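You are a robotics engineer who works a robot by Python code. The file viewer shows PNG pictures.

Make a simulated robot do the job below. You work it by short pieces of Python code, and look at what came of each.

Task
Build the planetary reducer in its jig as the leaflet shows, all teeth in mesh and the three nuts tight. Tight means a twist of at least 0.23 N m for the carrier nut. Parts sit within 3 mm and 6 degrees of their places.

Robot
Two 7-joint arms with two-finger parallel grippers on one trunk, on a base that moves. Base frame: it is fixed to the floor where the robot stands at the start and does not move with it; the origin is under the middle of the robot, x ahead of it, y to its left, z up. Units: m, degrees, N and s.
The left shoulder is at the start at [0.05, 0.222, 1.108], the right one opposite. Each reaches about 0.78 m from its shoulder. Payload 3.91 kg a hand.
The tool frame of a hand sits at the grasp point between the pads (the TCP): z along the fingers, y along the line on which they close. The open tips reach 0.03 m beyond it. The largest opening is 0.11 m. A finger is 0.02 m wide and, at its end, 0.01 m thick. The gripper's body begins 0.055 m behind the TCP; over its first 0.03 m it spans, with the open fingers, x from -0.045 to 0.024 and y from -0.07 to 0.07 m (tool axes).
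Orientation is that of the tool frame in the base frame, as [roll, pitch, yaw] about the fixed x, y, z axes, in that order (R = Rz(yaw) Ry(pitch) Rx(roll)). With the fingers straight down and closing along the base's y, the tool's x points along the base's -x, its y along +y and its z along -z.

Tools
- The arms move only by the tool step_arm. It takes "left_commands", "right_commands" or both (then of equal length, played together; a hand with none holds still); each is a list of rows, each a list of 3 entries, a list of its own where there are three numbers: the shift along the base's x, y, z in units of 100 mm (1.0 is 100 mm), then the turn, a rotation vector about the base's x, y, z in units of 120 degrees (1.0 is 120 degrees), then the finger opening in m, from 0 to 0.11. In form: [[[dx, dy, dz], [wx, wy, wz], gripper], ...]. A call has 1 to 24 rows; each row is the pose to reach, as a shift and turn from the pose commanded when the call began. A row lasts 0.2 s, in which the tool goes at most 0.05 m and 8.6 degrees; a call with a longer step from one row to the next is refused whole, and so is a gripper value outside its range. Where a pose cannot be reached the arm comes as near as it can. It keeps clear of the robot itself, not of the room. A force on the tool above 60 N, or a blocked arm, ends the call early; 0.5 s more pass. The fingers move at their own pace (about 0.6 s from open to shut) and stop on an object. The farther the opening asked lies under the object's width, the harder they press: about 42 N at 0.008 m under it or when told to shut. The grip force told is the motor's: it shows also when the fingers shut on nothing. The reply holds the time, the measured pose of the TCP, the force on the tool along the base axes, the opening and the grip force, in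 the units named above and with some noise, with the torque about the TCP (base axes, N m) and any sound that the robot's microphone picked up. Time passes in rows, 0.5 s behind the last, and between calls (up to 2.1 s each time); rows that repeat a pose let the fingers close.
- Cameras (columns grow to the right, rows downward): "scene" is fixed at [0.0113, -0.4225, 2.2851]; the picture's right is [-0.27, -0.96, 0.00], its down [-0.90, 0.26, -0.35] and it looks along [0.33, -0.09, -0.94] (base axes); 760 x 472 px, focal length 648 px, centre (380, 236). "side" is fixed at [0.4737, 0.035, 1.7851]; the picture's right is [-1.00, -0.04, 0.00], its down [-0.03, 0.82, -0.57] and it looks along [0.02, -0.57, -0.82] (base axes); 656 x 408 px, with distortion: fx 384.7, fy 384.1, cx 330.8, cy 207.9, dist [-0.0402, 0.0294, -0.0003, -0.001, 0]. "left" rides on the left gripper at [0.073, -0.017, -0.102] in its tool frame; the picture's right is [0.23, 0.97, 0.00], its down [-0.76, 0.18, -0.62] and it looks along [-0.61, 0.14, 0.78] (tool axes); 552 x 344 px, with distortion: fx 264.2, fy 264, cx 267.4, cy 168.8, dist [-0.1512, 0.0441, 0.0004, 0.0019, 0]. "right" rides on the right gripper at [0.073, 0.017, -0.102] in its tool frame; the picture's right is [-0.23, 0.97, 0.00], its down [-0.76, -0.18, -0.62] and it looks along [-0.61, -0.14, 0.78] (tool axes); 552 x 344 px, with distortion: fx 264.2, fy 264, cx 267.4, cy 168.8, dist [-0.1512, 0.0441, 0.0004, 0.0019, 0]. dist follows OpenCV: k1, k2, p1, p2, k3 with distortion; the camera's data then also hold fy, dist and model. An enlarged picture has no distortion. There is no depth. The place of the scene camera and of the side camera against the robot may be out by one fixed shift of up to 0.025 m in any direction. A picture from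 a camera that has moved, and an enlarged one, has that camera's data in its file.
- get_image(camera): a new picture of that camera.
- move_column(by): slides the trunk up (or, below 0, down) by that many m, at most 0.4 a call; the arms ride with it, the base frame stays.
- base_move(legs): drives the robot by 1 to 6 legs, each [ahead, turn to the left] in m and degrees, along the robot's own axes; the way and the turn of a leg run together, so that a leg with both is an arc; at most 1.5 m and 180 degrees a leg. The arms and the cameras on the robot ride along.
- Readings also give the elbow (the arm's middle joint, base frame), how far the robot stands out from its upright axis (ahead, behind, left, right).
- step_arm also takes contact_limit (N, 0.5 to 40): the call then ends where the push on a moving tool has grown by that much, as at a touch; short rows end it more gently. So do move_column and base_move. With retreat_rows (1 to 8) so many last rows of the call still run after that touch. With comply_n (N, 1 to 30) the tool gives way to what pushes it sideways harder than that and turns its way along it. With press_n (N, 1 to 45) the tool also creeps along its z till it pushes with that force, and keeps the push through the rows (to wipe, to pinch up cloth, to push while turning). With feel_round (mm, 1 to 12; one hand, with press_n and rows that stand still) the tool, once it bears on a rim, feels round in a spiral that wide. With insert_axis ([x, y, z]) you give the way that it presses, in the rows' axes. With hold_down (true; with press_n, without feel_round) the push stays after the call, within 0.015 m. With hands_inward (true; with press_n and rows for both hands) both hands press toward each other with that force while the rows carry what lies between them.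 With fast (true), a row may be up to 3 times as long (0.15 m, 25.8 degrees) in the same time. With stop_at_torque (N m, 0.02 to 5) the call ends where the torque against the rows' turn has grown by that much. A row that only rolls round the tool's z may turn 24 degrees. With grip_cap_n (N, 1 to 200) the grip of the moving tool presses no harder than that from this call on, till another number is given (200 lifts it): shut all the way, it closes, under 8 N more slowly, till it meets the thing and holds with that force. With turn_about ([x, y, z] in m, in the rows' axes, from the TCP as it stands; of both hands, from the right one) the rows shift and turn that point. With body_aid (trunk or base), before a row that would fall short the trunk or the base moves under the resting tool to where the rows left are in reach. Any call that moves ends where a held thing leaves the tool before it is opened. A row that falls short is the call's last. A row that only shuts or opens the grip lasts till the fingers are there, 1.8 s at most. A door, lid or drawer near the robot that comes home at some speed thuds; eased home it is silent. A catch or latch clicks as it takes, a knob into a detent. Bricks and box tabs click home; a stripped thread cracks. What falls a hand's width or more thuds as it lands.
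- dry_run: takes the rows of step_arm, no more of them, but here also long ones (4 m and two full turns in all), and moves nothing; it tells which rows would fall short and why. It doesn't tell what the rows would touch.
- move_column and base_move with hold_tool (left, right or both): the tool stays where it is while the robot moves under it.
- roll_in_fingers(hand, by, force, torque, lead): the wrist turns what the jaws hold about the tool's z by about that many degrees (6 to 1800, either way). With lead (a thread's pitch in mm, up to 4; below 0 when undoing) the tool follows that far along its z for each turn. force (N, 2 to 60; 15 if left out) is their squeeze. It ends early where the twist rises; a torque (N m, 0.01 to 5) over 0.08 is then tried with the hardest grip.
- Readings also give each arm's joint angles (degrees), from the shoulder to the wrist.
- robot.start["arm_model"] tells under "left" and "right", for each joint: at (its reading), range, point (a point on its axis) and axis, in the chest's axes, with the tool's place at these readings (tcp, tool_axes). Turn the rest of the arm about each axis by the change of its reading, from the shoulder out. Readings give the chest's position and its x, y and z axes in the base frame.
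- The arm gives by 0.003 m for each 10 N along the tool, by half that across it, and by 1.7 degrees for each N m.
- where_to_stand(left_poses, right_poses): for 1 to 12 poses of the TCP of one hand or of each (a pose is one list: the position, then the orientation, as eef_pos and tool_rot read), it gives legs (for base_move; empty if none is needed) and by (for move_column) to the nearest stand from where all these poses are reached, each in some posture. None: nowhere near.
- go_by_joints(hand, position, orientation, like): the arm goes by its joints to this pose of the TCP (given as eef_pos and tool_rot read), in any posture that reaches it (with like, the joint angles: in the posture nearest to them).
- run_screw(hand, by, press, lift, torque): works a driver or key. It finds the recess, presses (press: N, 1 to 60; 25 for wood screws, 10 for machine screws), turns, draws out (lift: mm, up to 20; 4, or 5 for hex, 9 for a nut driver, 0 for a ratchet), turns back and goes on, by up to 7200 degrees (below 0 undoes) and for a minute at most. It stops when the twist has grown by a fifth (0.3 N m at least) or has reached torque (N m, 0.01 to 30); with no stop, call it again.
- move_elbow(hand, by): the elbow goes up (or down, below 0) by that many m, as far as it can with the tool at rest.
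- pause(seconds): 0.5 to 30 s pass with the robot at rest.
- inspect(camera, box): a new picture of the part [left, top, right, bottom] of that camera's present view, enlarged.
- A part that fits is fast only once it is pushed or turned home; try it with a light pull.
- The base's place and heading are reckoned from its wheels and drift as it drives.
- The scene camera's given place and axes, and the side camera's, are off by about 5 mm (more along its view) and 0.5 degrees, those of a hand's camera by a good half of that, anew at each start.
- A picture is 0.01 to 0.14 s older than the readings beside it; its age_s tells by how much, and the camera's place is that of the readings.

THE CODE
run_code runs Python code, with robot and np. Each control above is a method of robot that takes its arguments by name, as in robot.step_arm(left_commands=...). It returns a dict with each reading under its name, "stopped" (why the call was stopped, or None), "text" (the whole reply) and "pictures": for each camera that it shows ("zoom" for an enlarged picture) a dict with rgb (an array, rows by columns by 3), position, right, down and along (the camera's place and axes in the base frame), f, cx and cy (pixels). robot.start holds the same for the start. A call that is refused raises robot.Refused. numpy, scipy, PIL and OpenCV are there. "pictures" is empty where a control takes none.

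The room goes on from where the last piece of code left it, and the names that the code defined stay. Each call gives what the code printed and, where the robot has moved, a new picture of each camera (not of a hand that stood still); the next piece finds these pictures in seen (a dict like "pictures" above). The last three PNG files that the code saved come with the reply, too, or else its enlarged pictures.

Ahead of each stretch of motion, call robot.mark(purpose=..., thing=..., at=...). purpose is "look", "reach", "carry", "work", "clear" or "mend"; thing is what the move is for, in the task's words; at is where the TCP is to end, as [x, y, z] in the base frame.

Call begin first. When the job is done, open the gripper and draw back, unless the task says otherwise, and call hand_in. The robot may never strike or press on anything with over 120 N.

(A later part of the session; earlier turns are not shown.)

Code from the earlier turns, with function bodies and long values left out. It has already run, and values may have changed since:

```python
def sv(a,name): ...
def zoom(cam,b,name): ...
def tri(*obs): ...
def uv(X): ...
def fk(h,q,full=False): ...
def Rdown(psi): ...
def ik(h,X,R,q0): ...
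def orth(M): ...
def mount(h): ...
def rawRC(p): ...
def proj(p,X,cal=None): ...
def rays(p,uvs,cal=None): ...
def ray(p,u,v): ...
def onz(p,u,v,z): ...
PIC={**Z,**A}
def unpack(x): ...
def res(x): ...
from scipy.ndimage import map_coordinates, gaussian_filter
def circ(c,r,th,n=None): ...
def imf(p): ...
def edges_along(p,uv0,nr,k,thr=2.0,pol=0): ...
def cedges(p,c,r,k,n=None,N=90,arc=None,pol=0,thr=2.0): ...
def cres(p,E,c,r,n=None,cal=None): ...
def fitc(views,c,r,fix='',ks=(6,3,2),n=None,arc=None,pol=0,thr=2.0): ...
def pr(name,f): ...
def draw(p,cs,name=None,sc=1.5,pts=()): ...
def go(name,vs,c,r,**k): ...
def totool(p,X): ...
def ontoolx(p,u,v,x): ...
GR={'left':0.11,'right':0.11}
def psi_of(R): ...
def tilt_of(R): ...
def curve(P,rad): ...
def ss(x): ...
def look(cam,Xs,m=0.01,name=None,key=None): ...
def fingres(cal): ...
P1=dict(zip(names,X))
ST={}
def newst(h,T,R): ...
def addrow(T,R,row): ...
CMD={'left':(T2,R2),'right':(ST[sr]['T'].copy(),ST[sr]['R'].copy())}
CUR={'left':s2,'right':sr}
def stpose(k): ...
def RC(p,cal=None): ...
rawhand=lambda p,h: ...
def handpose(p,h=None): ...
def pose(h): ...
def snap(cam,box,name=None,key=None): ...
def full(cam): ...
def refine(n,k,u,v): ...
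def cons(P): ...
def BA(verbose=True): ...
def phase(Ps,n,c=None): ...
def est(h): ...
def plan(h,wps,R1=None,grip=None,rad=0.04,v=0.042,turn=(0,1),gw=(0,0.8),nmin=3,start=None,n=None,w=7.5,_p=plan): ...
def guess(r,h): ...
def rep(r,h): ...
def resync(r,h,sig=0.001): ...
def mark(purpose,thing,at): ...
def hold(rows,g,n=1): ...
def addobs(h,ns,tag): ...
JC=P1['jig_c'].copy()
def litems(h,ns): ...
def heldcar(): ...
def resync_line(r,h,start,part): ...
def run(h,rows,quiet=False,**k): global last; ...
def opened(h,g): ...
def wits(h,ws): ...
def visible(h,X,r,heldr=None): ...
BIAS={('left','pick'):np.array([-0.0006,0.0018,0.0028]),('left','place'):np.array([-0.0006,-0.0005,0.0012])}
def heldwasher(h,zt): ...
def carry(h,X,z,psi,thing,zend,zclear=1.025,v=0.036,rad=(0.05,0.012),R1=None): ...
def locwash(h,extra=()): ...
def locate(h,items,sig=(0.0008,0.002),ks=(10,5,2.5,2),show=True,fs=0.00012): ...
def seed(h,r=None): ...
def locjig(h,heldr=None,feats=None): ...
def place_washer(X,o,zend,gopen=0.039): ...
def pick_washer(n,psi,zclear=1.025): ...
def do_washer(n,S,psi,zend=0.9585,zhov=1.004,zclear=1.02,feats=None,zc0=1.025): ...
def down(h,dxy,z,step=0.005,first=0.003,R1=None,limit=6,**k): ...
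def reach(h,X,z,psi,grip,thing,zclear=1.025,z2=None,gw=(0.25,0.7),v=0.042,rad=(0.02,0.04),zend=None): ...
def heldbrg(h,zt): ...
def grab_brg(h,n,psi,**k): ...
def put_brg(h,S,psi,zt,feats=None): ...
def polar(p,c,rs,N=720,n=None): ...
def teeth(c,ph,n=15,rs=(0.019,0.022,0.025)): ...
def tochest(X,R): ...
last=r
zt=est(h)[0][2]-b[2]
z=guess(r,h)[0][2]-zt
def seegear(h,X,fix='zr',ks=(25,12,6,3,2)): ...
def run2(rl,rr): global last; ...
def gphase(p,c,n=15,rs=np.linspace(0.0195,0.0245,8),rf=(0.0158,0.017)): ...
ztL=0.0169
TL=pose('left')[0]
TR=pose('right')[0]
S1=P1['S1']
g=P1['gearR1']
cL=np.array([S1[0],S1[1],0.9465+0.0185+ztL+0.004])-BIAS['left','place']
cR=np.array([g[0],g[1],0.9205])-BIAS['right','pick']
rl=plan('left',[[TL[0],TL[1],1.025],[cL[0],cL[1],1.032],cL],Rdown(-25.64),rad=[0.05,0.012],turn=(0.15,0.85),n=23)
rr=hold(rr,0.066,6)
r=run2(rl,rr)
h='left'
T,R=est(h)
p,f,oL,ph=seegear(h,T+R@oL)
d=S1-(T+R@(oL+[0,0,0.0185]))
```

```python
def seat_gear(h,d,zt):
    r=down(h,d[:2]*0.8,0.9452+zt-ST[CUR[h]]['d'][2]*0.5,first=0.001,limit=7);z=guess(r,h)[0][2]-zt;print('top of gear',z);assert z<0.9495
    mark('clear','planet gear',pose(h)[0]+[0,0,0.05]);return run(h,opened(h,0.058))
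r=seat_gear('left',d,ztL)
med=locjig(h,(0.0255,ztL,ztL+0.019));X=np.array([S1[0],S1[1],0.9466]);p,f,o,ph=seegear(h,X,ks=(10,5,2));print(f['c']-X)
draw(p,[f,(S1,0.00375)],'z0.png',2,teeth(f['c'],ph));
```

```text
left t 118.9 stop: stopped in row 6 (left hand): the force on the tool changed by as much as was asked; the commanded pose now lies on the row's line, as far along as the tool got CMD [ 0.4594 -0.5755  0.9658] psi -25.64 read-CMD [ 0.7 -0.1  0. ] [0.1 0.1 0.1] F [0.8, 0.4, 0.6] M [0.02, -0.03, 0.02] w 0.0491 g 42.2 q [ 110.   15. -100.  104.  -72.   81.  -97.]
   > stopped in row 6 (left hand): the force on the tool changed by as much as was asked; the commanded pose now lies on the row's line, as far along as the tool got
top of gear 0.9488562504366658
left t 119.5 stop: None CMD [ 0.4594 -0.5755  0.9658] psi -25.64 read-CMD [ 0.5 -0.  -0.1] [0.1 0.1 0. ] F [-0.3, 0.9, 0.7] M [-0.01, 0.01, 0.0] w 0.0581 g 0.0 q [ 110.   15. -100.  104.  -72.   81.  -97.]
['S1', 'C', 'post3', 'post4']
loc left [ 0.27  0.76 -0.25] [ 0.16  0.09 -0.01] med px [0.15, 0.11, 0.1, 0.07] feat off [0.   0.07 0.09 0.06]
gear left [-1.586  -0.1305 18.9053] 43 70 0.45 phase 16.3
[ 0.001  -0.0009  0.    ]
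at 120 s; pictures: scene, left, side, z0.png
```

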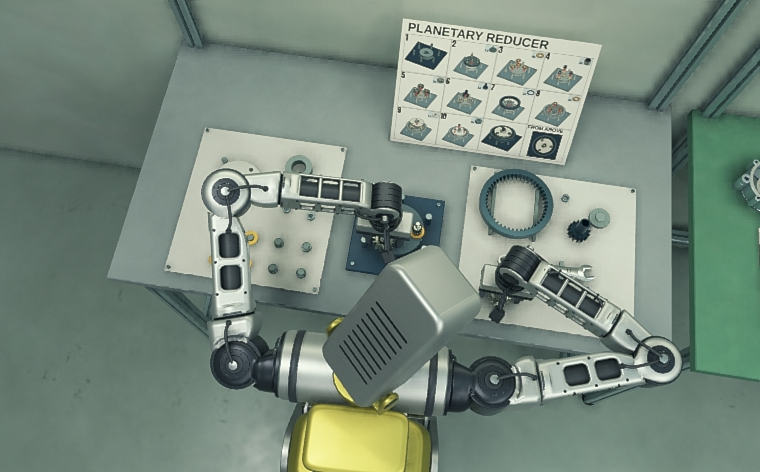

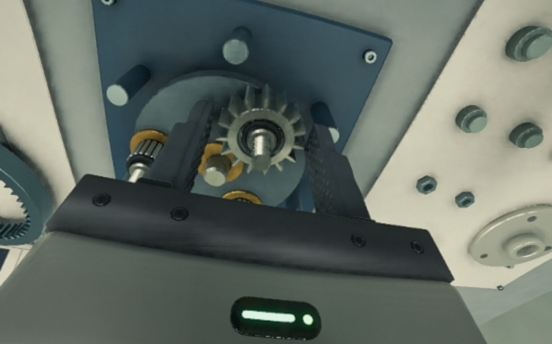

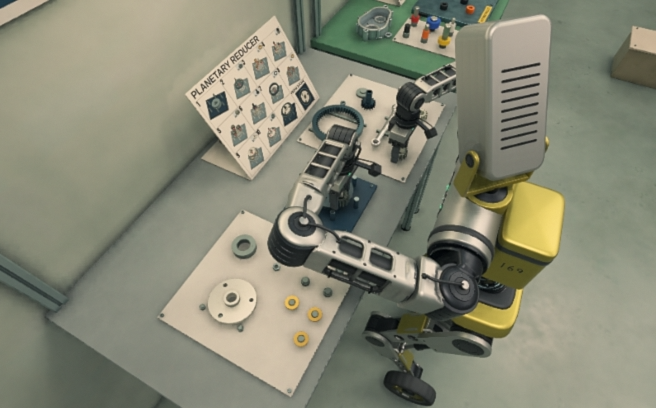

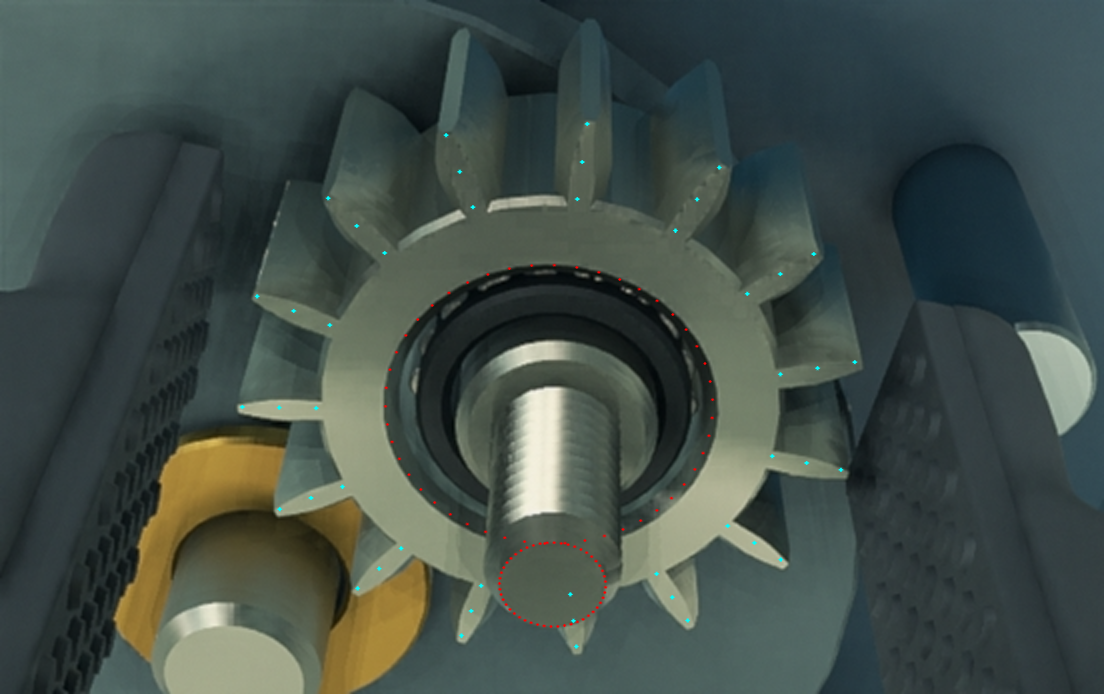

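```python
def grab_gear(h,n):
    seed(h);p,f,o,ph=seegear(h,P1[n]);assert f['n']>30 and np.abs(o[:2]).max()<0.005
    T,R=pose(h);dl=(R@o)*[1,1,0]
    r=run(h,hold(plan(h,[T+dl*0.8],n=1,grip=0.060),0.0) if np.abs(dl).max()>0.0012 else opened(h,0.0));assert 0.046<r[h+'_width']<0.052
    seed(h);zt=est(h)[0][2]-P1[n][2];T,R=est(h);p,f,o,ph=seegear(h,T+R@[0,0,zt]);return zt,o,(ph-psi_of(R))%24
ztR,oR,rel=grab_gear('right','gearR1');print(ztR,rel)
TL=pose('left')[0];TR=pose('right')[0];S0=P1['S0'];w=P1['w3']
BIAS['right','place']=np.array([0.001,0.001,0.0003])
cR=np.array([S0[0],S0[1],0.9475+0.0195+ztR+0.003])-BIAS['right','place'];cL=np.array([w[0],w[1],0.9232])-BIAS['left','pick']
rr=plan('right',[[TR[0],TR[1],1.028],[cR[0],cR[1],1.035],cR],Rdown(-25.64),rad=[0.05,0.012],turn=(0.15,0.85),n=22)
rl=hold(plan('left',[[TL[0],TL[1],1.025],[cL[0],cL[1],1.01],cL],Rdown(4.4),grip=0.044,rad=[0.02,0.04],gw=(0.3,0.7),turn=(0.25,0.9),n=18),0.044,4)
print(robot.dry_run(left_commands=rl,right_commands=rr)['text'])
print('least gap between hands',min(np.linalg.norm(TL+np.array(a[0])/10-TR-np.array(b_[0])/10) for a,b_ in zip(rl,rr)))
mark('carry','planet gear',[S0[0],S0[1],0.965])
r=run2(rl,rr)
h='right';med=locjig(h,(0.0255,ztR,ztR+0.019));T,R=est(h);p,f,oR,ph=seegear(h,T+R@oR)
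d=S0-(T+R@(oR+[0,0,0.0185]));print('d',d*1000);draw(p,[f,(S0,0.00375)],'z0.png',2,teeth(f['c'],ph));
```

```text
gear right [-1.6322  0.285  17.4294] 58 81 0.45 phase 13.9
right t 120.5 stop: None CMD [ 0.2825 -0.7864  0.92  ] psi -27.70 read-CMD [-0.5  0.2  0.3] [-0.2  0.1 -0. ] F [1.0, -0.3, 1.4] M [-0.02, 0.01, 0.03] w 0.049 g 41.9 q [ 86.  79. -83. 141.  92. -92.  67.]
gear right [-0.4458 -0.5597 17.1031] 53 84 0.44 phase 14.9
0.017101765946846426 18.610699562200736
every row is in reach
least gap between hands 0.27920549409825196
left t 125.2 stop: None CMD [ 0.5675 -0.2943  0.9227] psi 4.40 read-CMD [-0.5  0.4 -0.2] [ 0.2  0.  -0.3] F [0.4, 0.8, -0.3] M [0.03, 0.01, -0.03] w 0.0444 g 0.1 q [ 110.   73. -110.  123.  -86.   86. -104.]
right t 125.2 stop: None CMD [ 0.5293 -0.6094  0.9868] psi -25.64 read-CMD [-0.5 -0.  -1. ] [ 0.1  0.1 -0.2] F [0.3, -0.4, -2.5] M [-0.02, -0.02, -0.01] w 0.049 g 42.2 q [ 98.  15. -87.  88.  98. -96.  77.]
['S0', 'S2', 'C', 'post2', 'post3', 'post6']
loc right [-0.15  0.41 -1.02] [ 0.06  0.34 -0.25] med px [0.11, 0.07, 0.05, 0.1, 0.09, 0.08] feat off [0.22 0.12 0.08 0.11 0.1  0.22]
gear right [-0.3928 -0.5819 17.1034] 49 82 0.42 phase 16.3
d [ 1.2623  1.2517 21.1599]
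at 125 s; pictures: scene, right, left, side, z0.png
```

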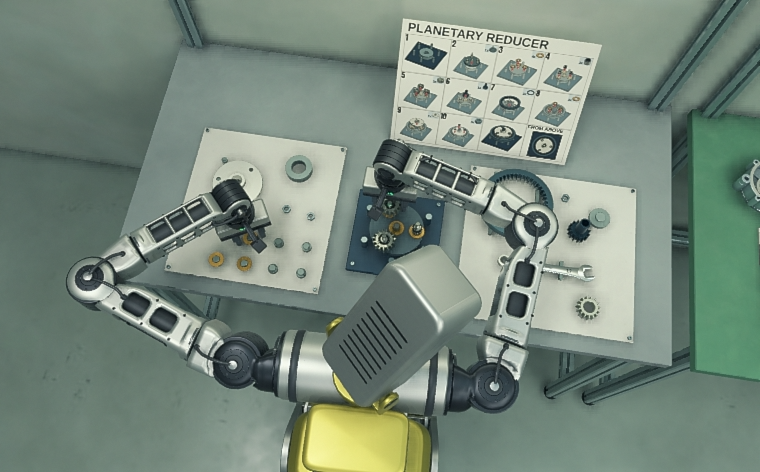

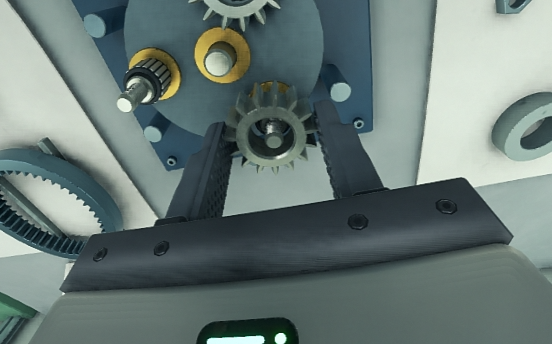

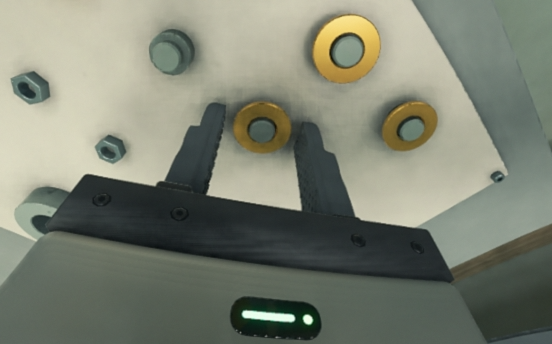

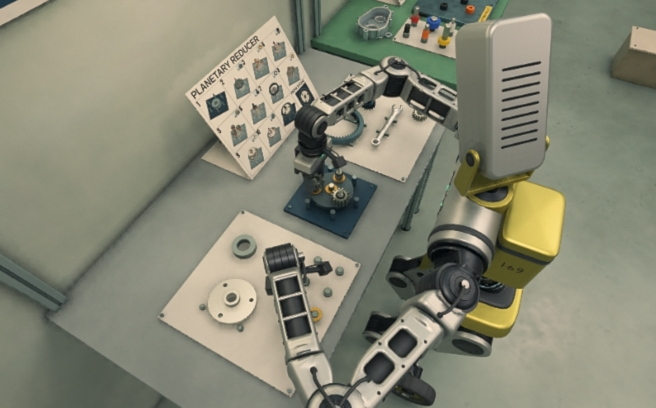

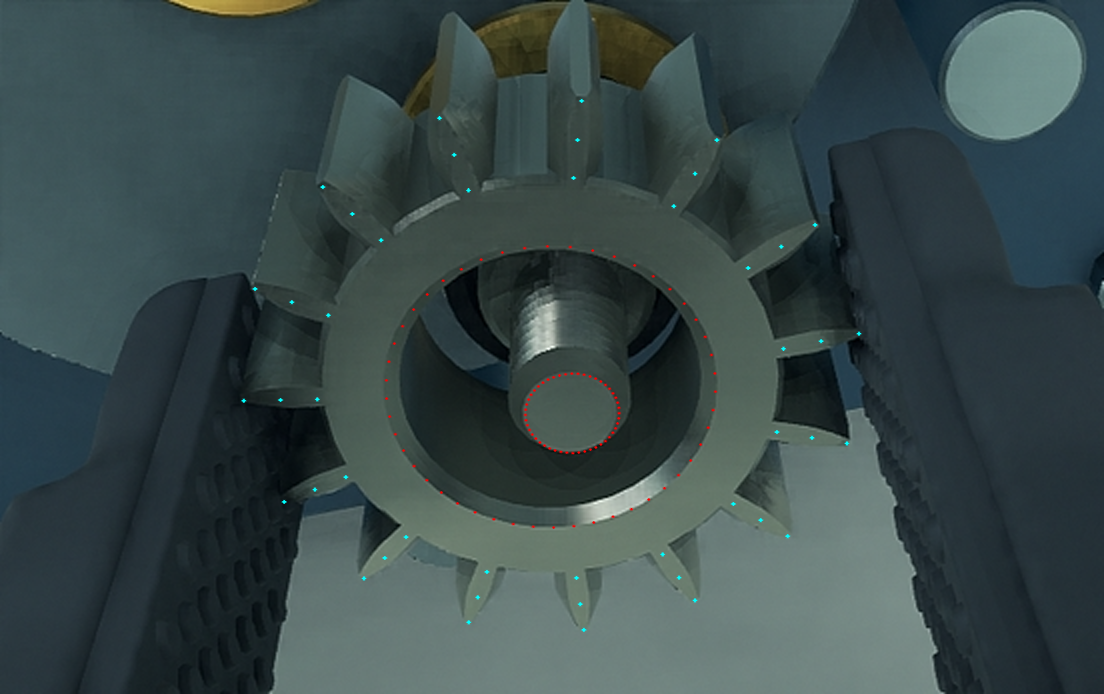

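```python
def seat_gear(h,d,zt):
    r=down(h,d[:2]*0.85,0.9465+zt-ST[CUR[h]]['d'][2]*0.5,first=0.001,limit=7);z=guess(r,h)[0][2]-zt;print('top of gear',z);assert z<0.9505
    mark('clear','planet gear',pose(h)[0]+[0,0,0.05]);return run(h,opened(h,0.058))
r=seat_gear('right',d,ztR)
med=locjig(h,(0.0255,ztR,ztR+0.019));X=np.array([S0[0],S0[1],0.948]);p,f,o,ph=seegear(h,X,ks=(10,5,2));print(f['c']-X)
draw(p,[f,(S0,0.00375)],'z0.png',2,teeth(f['c'],ph));
```

```text
right t 126.8 stop: None CMD [ 0.5304 -0.6083  0.9641] psi -25.64 read-CMD [ 0.6 -0.7  1.4] [ 0.1  0.1 -0.2] F [-2.1, 1.5, -1.0] M [0.01, 0.05, -0.01] w 0.049 g 41.6 q [ 96.  15. -88.  88.  96. -94.  77.]
top of gear 0.9483711816338724
right t 127.4 stop: None CMD [ 0.5304 -0.6083  0.9641] psi -25.64 read-CMD [ 0.4 -0.4  0.3] [ 0.1  0.1 -0.2] F [-0.2, -0.6, 0.6] M [-0.02, -0.04, 0.0] w 0.0579 g 0.0 q [ 96.  15. -88.  88.  96. -94.  77.]
['S0', 'S2', 'C', 'post2', 'post3']
loc right [1.16 0.35 0.27] [-0.11  0.21 -0.27] med px [0.14, 0.07, 0.11, 0.28, 0.1] feat off [0.1  0.16 0.01 0.24 0.1 ]
gear right [ 0.1947 -0.6112 16.3813] 47 83 0.43 phase 15.8
[ 0.0007 -0.0001  0.    ]
at 127 s; pictures: scene, right, side, z0.png
```

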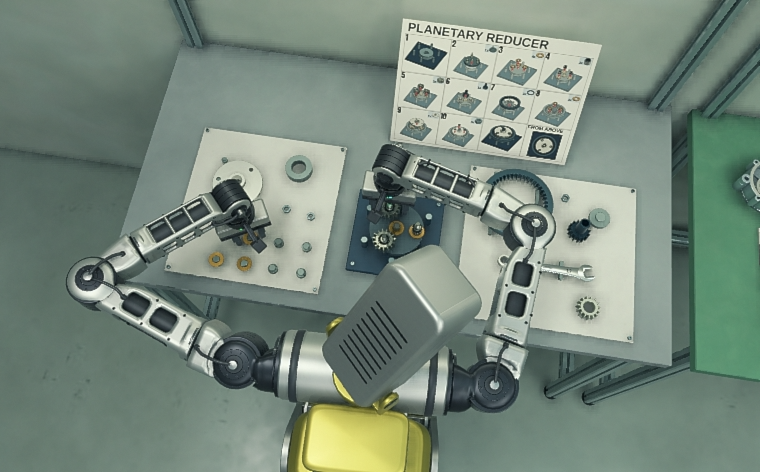

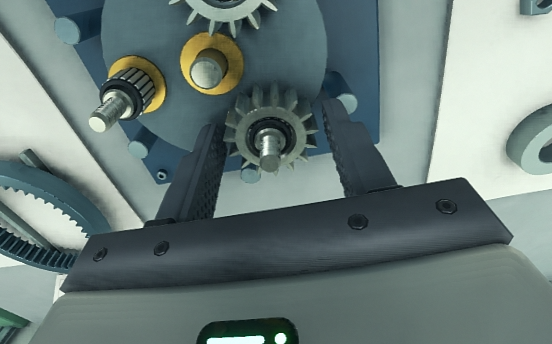

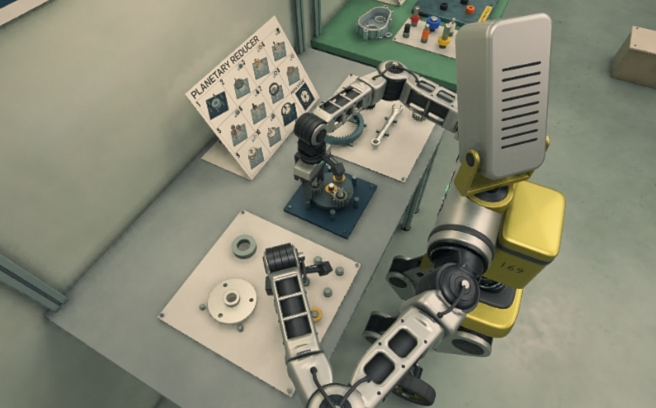

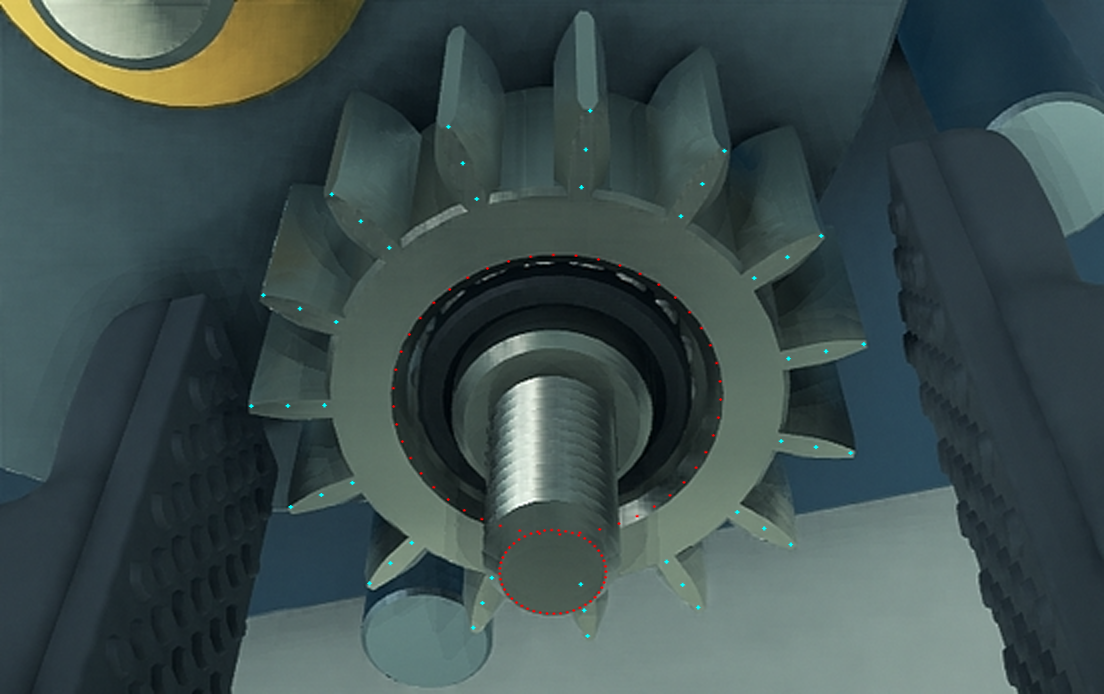

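```python
BIAS['right','pick']=np.array([0.0,0.0,0.0005]);BIAS['right','place']=np.array([0.0006,0.0006,0.0])
r=reach('right',P1['gearR2'],0.9205,-53.3,0.066,'planet gear')
ztR,oR,rel=grab_gear('right','gearR2');print(ztR,rel)
S2=P1['S2']
carry('right',S2,0.9475+0.0195+ztR+0.003,-73.5,'planet gear',0.965,zclear=1.035)
h='right';med=locjig(h,(0.0255,ztR,ztR+0.019));T,R=est(h);p,f,oR,ph=seegear(h,T+R@oR)
d=S2-(T+R@(oR+[0,0,0.0185]));print('d',d*1000);draw(p,[f,(S2,0.00375)],'z0.png',2,teeth(f['c'],ph));
```

```text
right t 132.4 stop: None CMD [ 0.2015 -0.9614  0.92  ] psi -53.30 read-CMD [-0.5 -0.8  0.2] [0.1 0.1 0.3] F [-0.4, -0.1, -0.1] M [-0.02, 0.0, 0.02] w 0.0662 g 0.1 q [ 94. 106. -92. 120.  90. -93.  45.]
gear right [ 0.1603  0.0576 16.8886] 72 90 0.5 phase 13.1
right t 133.4 stop: None CMD [ 0.2015 -0.9614  0.92  ] psi -53.30 read-CMD [-0.3 -0.4  0.7] [ 0.1 -0.  -0.2] F [-0.6, -1.0, 0.2] M [0.01, 0.01, -0.02] w 0.049 g 41.9 q [ 94. 106. -92. 120.  90. -93.  45.]
gear right [-0.0605 -0.5959 17.3017] 53 90 0.43 phase 13.2
0.01730242297737028 18.635758597241676
right t 138.6 stop: None CMD [ 0.4653 -0.653   0.9873] psi -73.50 read-CMD [-0.5  0.1  0.2] [0.1 0.2 0.1] F [-0.2, 0.4, -0.5] M [-0.02, -0.02, -0.01] w 0.049 g 41.6 q [101.  29. -88. 106. 101. -95. 128.]
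['S0', 'S2', 'C', 'post1', 'post3']
loc right [ 0.53  0.71 -0.02] [ 0.15  0.32 -0.05] med px [0.08, 0.1, 0.15, 0.28, 0.31] feat off [0.16 0.17 0.02 0.19 0.1 ]
gear right [-0.4742 -0.6389 17.3003] 51 88 0.41 phase 16.9
d [ 0.7528  0.4313 19.8743]
at 139 s; pictures: scene, right, side, z0.png
```

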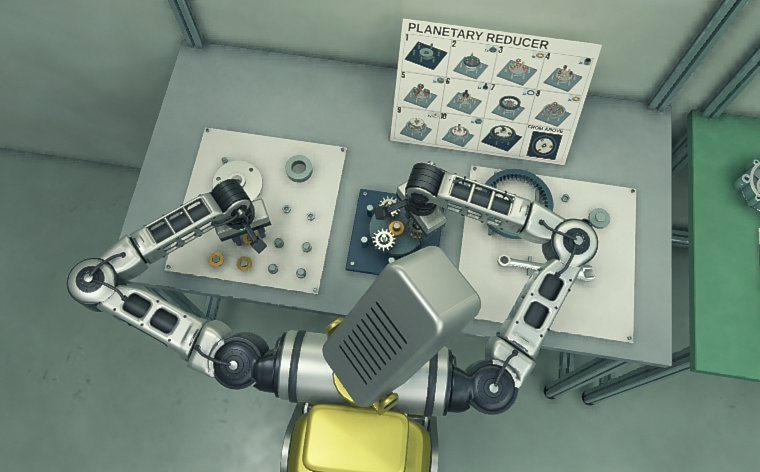

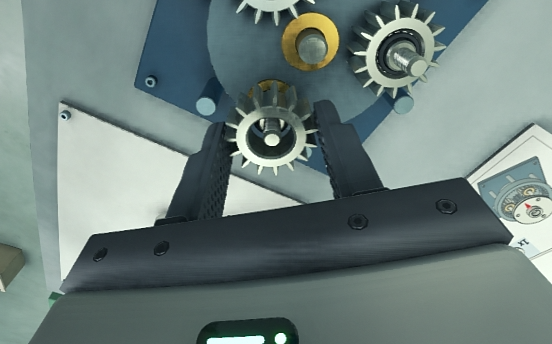

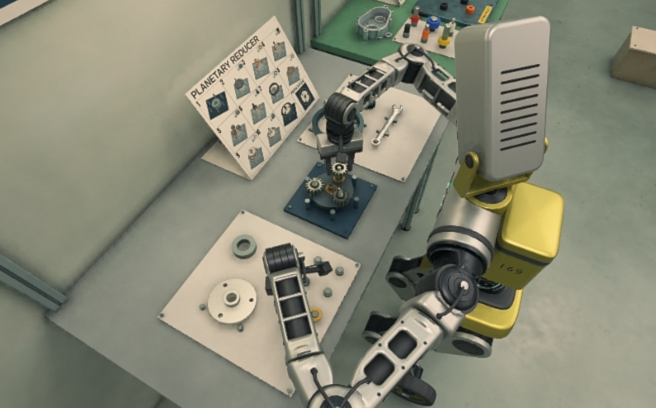

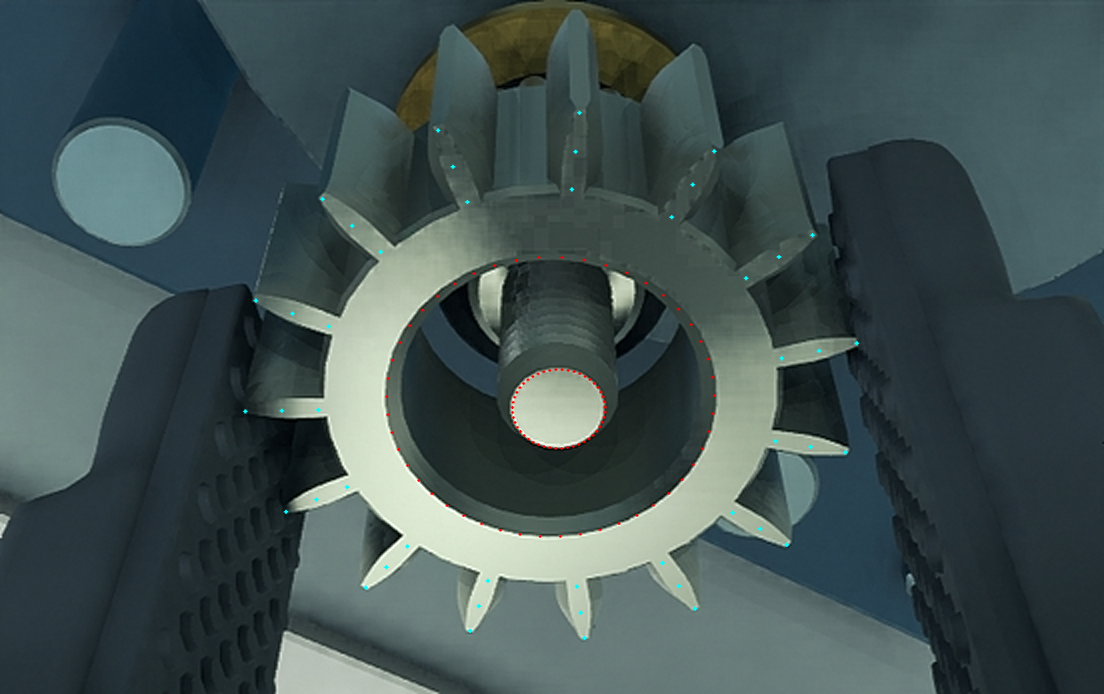

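```python
r=down(h,d[:2]*0.85,0.9465+ztR,first=0.001,limit=7,R1=Rdown(-74.1));z=guess(r,h)[0][2]-ztR;print('top of gear',z);assert z<0.9505
mark('clear','planet gear',pose(h)[0]+[0,0,0.05]);r=run(h,opened(h,0.058))
med=locjig(h,(0.0255,ztR,ztR+0.019));X=np.array([S2[0],S2[1],0.948]);p,f,o,ph=seegear(h,X,ks=(10,5,2));print(f['c']-X)
draw(p,[f,(S2,0.00375)],'z0.png',2,teeth(f['c'],ph))
sn=P1['sun'];print(sn)
ps=look('side',sn-[0,0,0.03],0.04,None,'sunS');pc=look('scene',sn-[0,0,0.03],0.04,None,'sunC')
cg=np.array([sn[0],sn[1],0.9032])
for q in (ps,pc,PIC['R1b'],PIC['d']): print(gphase(q,cg,rf=(0.014,0.017)))
ph=gphase(PIC['R1b'],cg,rf=(0.014,0.017))
draw(PIC['R1b'],[(sn,0.011),(sn,0.0082),(cg,0.011),(cg,0.0185)],'z1.png',2.5,teeth(cg,ph));draw(pc,[(sn,0.011),(cg,0.011),(cg,0.0185)],'z2.png',1.6,teeth(cg,ph));
```

```text
right t 140.1 stop: None CMD [ 0.4659 -0.6526  0.9638] psi -74.10 read-CMD [-0.3 -0.4  1.4] [0.1 0.  0.2] F [0.5, -0.4, 1.6] M [-0.01, -0.06, 0.03] w 0.049 g 41.9 q [ 98.  30. -89. 107.  98. -93. 129.]
top of gear 0.9478599830498389
right t 140.6 stop: None CMD [ 0.4659 -0.6526  0.9638] psi -74.10 read-CMD [-0.3 -0.5 -0.1] [ 0.1 -0.   0.2] F [-0.4, -0.4, 0.6] M [0.02, -0.01, 0.01] w 0.058 g 0.1 q [ 98.  30. -89. 107.  98. -93. 129.]
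['S0', 'S2', 'C', 'post1', 'post2']
loc right [0.42 0.4  0.11] [0.17 0.03 0.03] med px [0.08, 0.65, 0.24, 0.34, 0.35] feat off [0.13 0.08 0.16 0.08 0.07]
gear right [-0.3246 -0.5889 15.9143] 54 85 0.46 phase 15.8
[-0.     -0.0003  0.    ]
[ 0.3732 -1.0115  0.9436]
14.200000000000001
4.2
11.100000000000001
11.3
at 141 s; pictures: scene, right, side, z0.png, z1.png, z2.png
```

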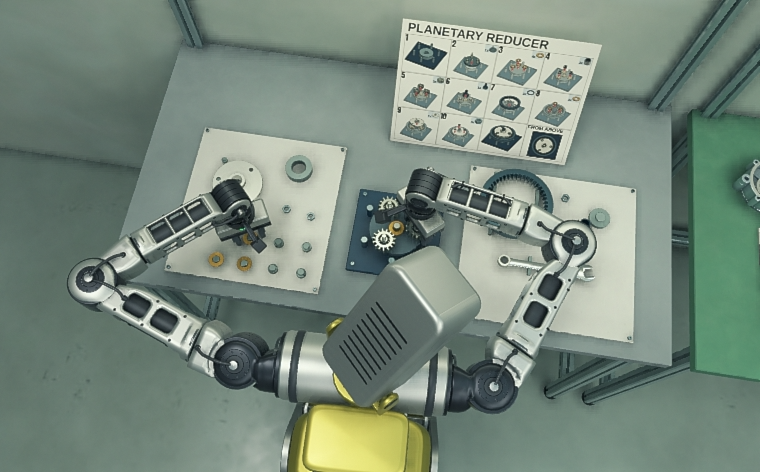

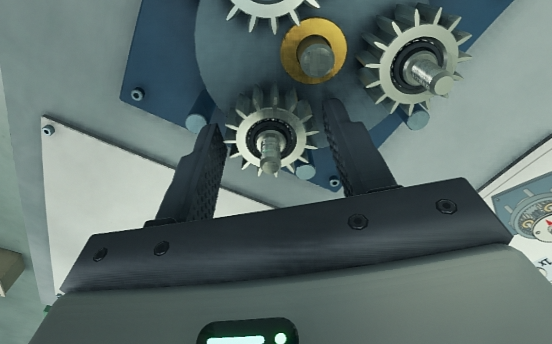

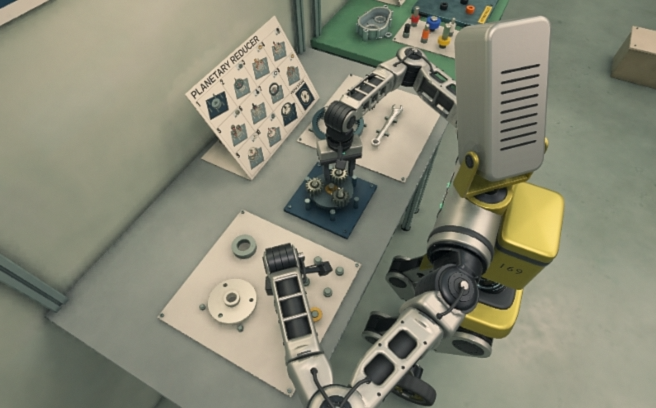

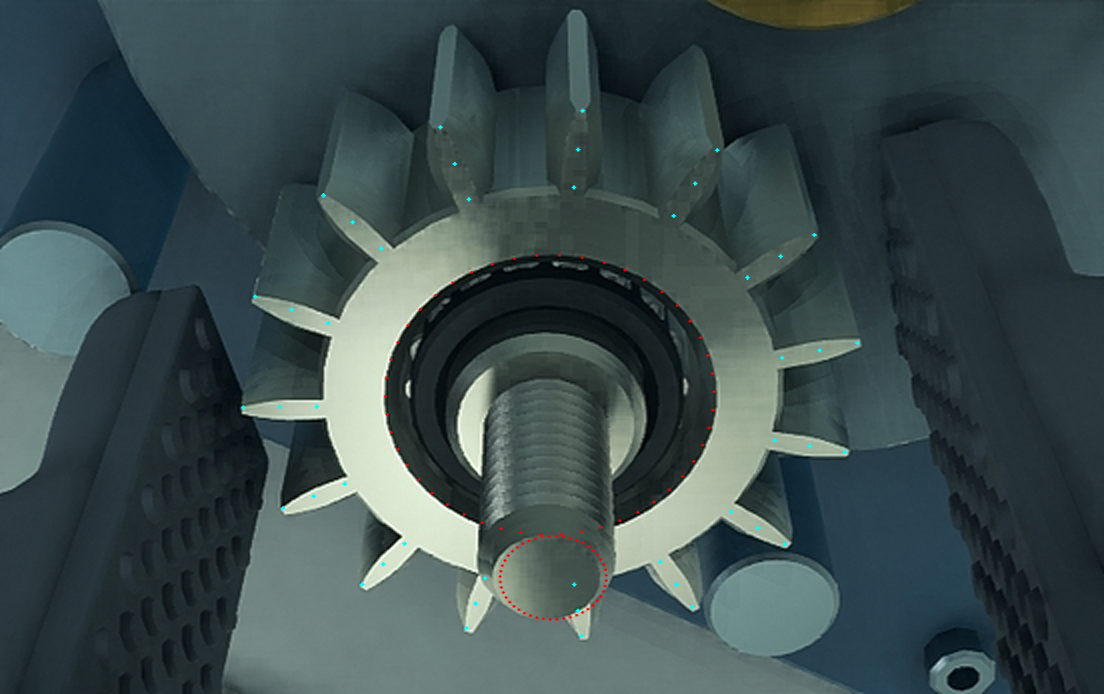

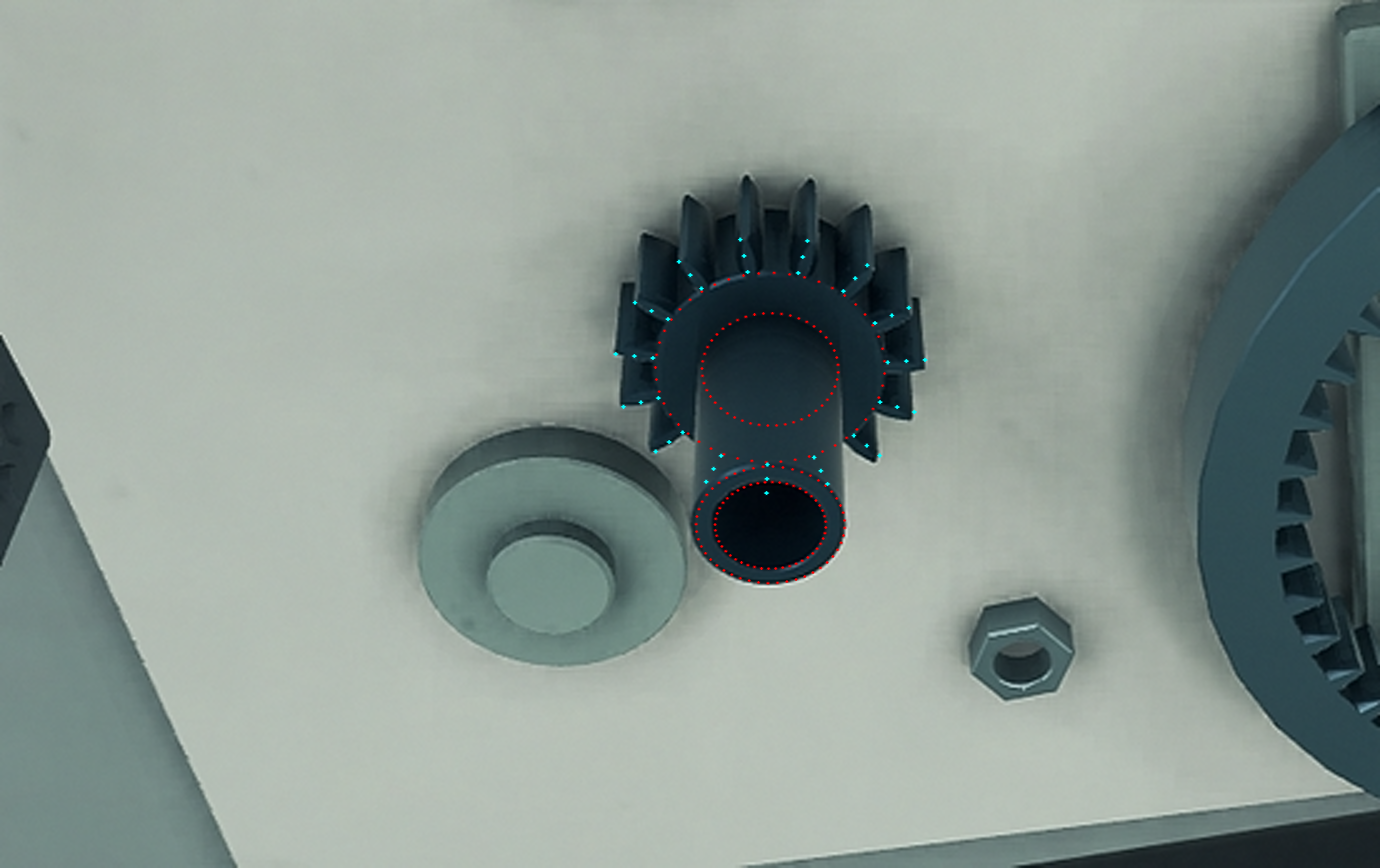

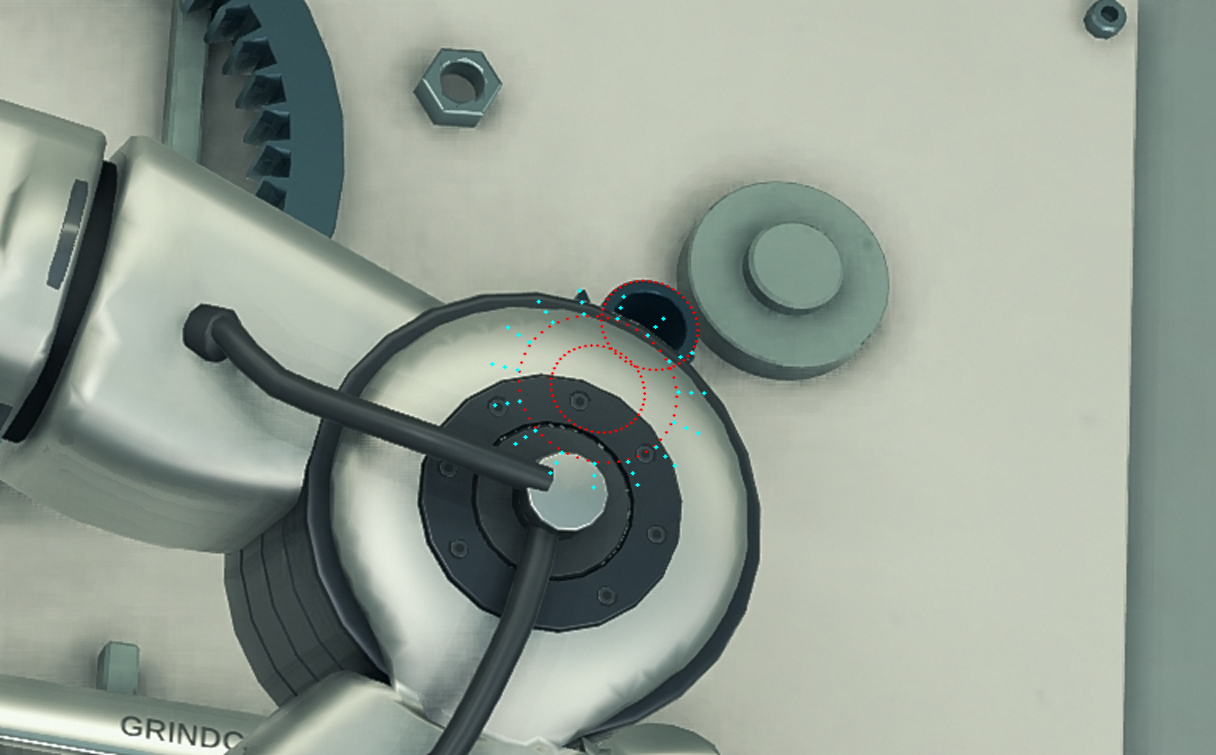

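```python
h='right'
r=reach(h,sn,0.9476,-31.1,0.040,'sun gear',zclear=1.025,z2=1.025)
seed(h);p=look(h,[sn,cg],0.028,None,'sun1')
f=fitc([p],sn,0.0110,fix='zr',ks=(20,10,5,2),arc=(180,80),thr=0.8);pr('top',f);o=totool(p,f['c']);print(o*1000)
c2=f['c']-[0,0,0.0404];ph=gphase(p,c2,rf=(0.014,0.017));print(ph)
draw(p,[f,(f['c'],0.0082),(c2,0.011),(c2,0.0185)],'z0.png',2,teeth(c2,ph));
```

```text
right t 144.8 stop: None CMD [ 0.3732 -1.0115  0.9471] psi -31.10 read-CMD [-0.1 -0.  -1.6] [-0.2 -0.  -0.1] F [-0.4, -0.4, 0.2] M [0.02, 0.01, -0.01] w 0.0397 g 0.2 q [ 92.  71. -86.  86.  90. -96.  24.]
top [ 0.3734 -1.0122  0.9436] d=22.00 rms 0.30 36 40
[-0.5824 -0.42    1.8706]
11.0
at 145 s; pictures: scene, right, side, z0.png
```

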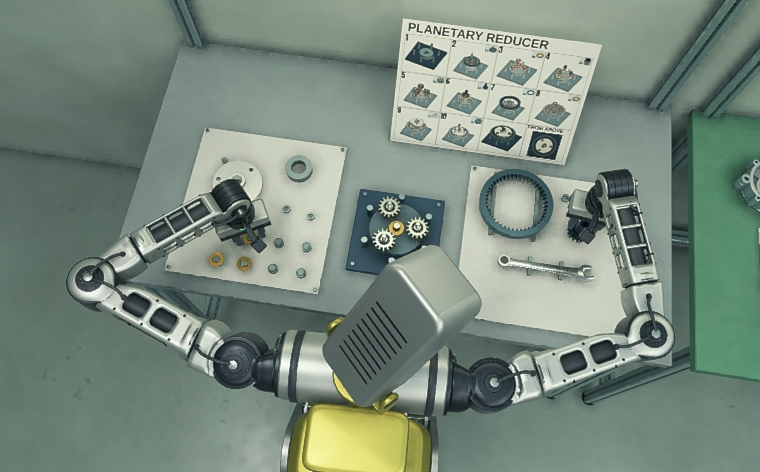

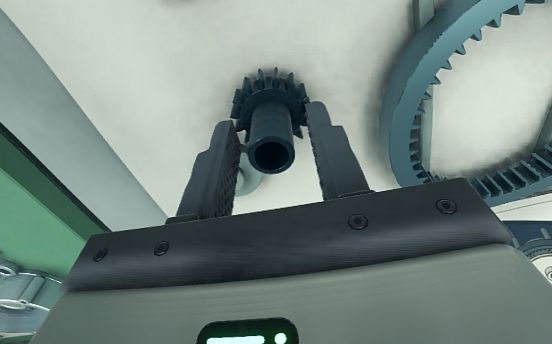

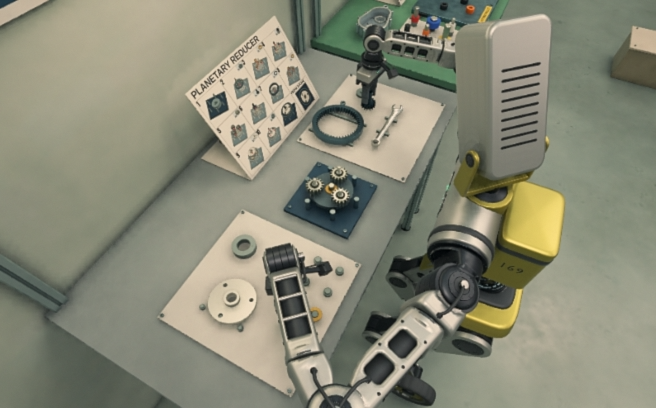

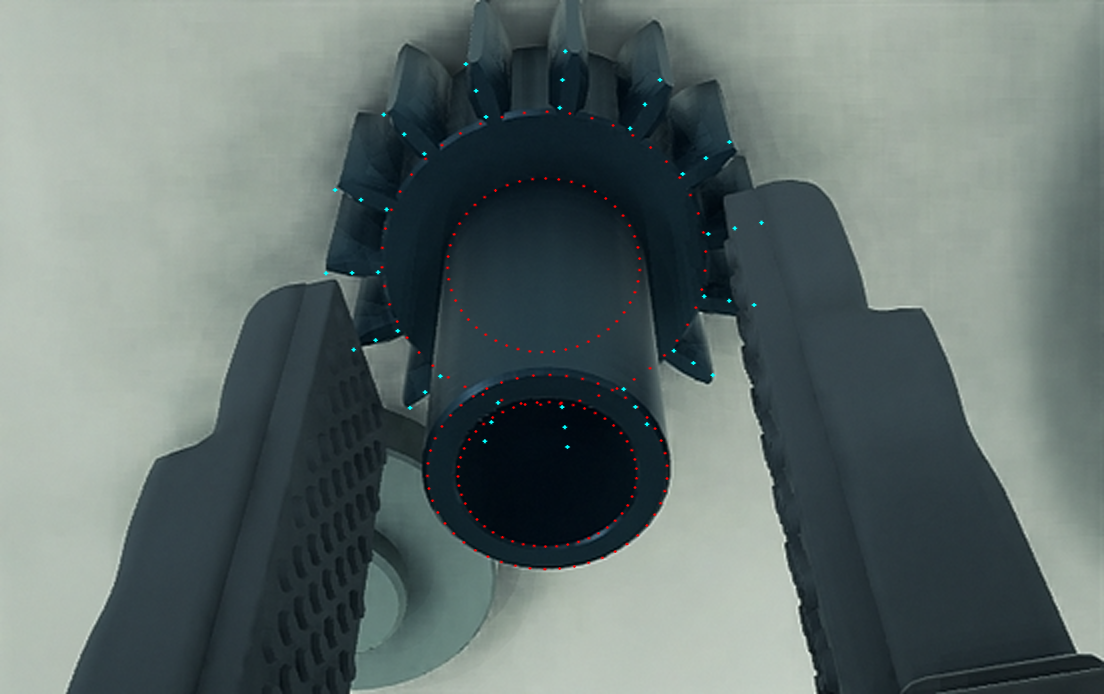

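```python
pa=look('scene',JC+[0,0,0.035],0.085,None,'j2a');pb=look('side',JC+[0,0,0.035],0.085,None,'j2b')
PL={}
for s_ in('S0','S1','S2'):
    X=np.r_[P1[s_][:2],0.948];f=fitc([pa,pb],X,0.01335,fix='r',ks=(2,2),pol=1);print(s_,(f['c']-X)*1000,gphase(pa,f['c']),gphase(pb,f['c']));PL[s_]=f['c']
pr1=snap('right',[365,0,552,190],'z2.png','ring1')
r=run(h,opened(h,0.0));assert 0.019<r['right_width']<0.024
seed(h);T,R=est(h);ztS=T[2]-sn[2]
p=look(h,cg,0.03,None,'sun2');draw(p,[],'z0.png',2.2);draw(pb,[(PL[k],0.01335) for k in PL],'z1.png',1.7,sum([teeth(PL[k],16.0) for k in PL],[]));print(ztS)
```

```text
S0 [ 0.5152 -0.0197  0.4184] 16.2 16.1
S1 [ 0.3036 -0.5855  0.2975] 16.1 16.2
S2 [ 0.2695 -0.2469  0.4176] 16.3 16.3
right t 145.4 stop: None CMD [ 0.3732 -1.0115  0.9471] psi -31.10 read-CMD [-0.5 -0.3 -0.9] [-0.2  0.  -0.1] F [0.2, 0.3, 0.1] M [0.02, 0.03, 0.03] w 0.0223 g 41.9 q [ 92.  71. -86.  86.  90. -96.  24.]
0.0025848053058149523
at 145 s; pictures: scene, right, side, z2.png, z0.png, z1.png
```

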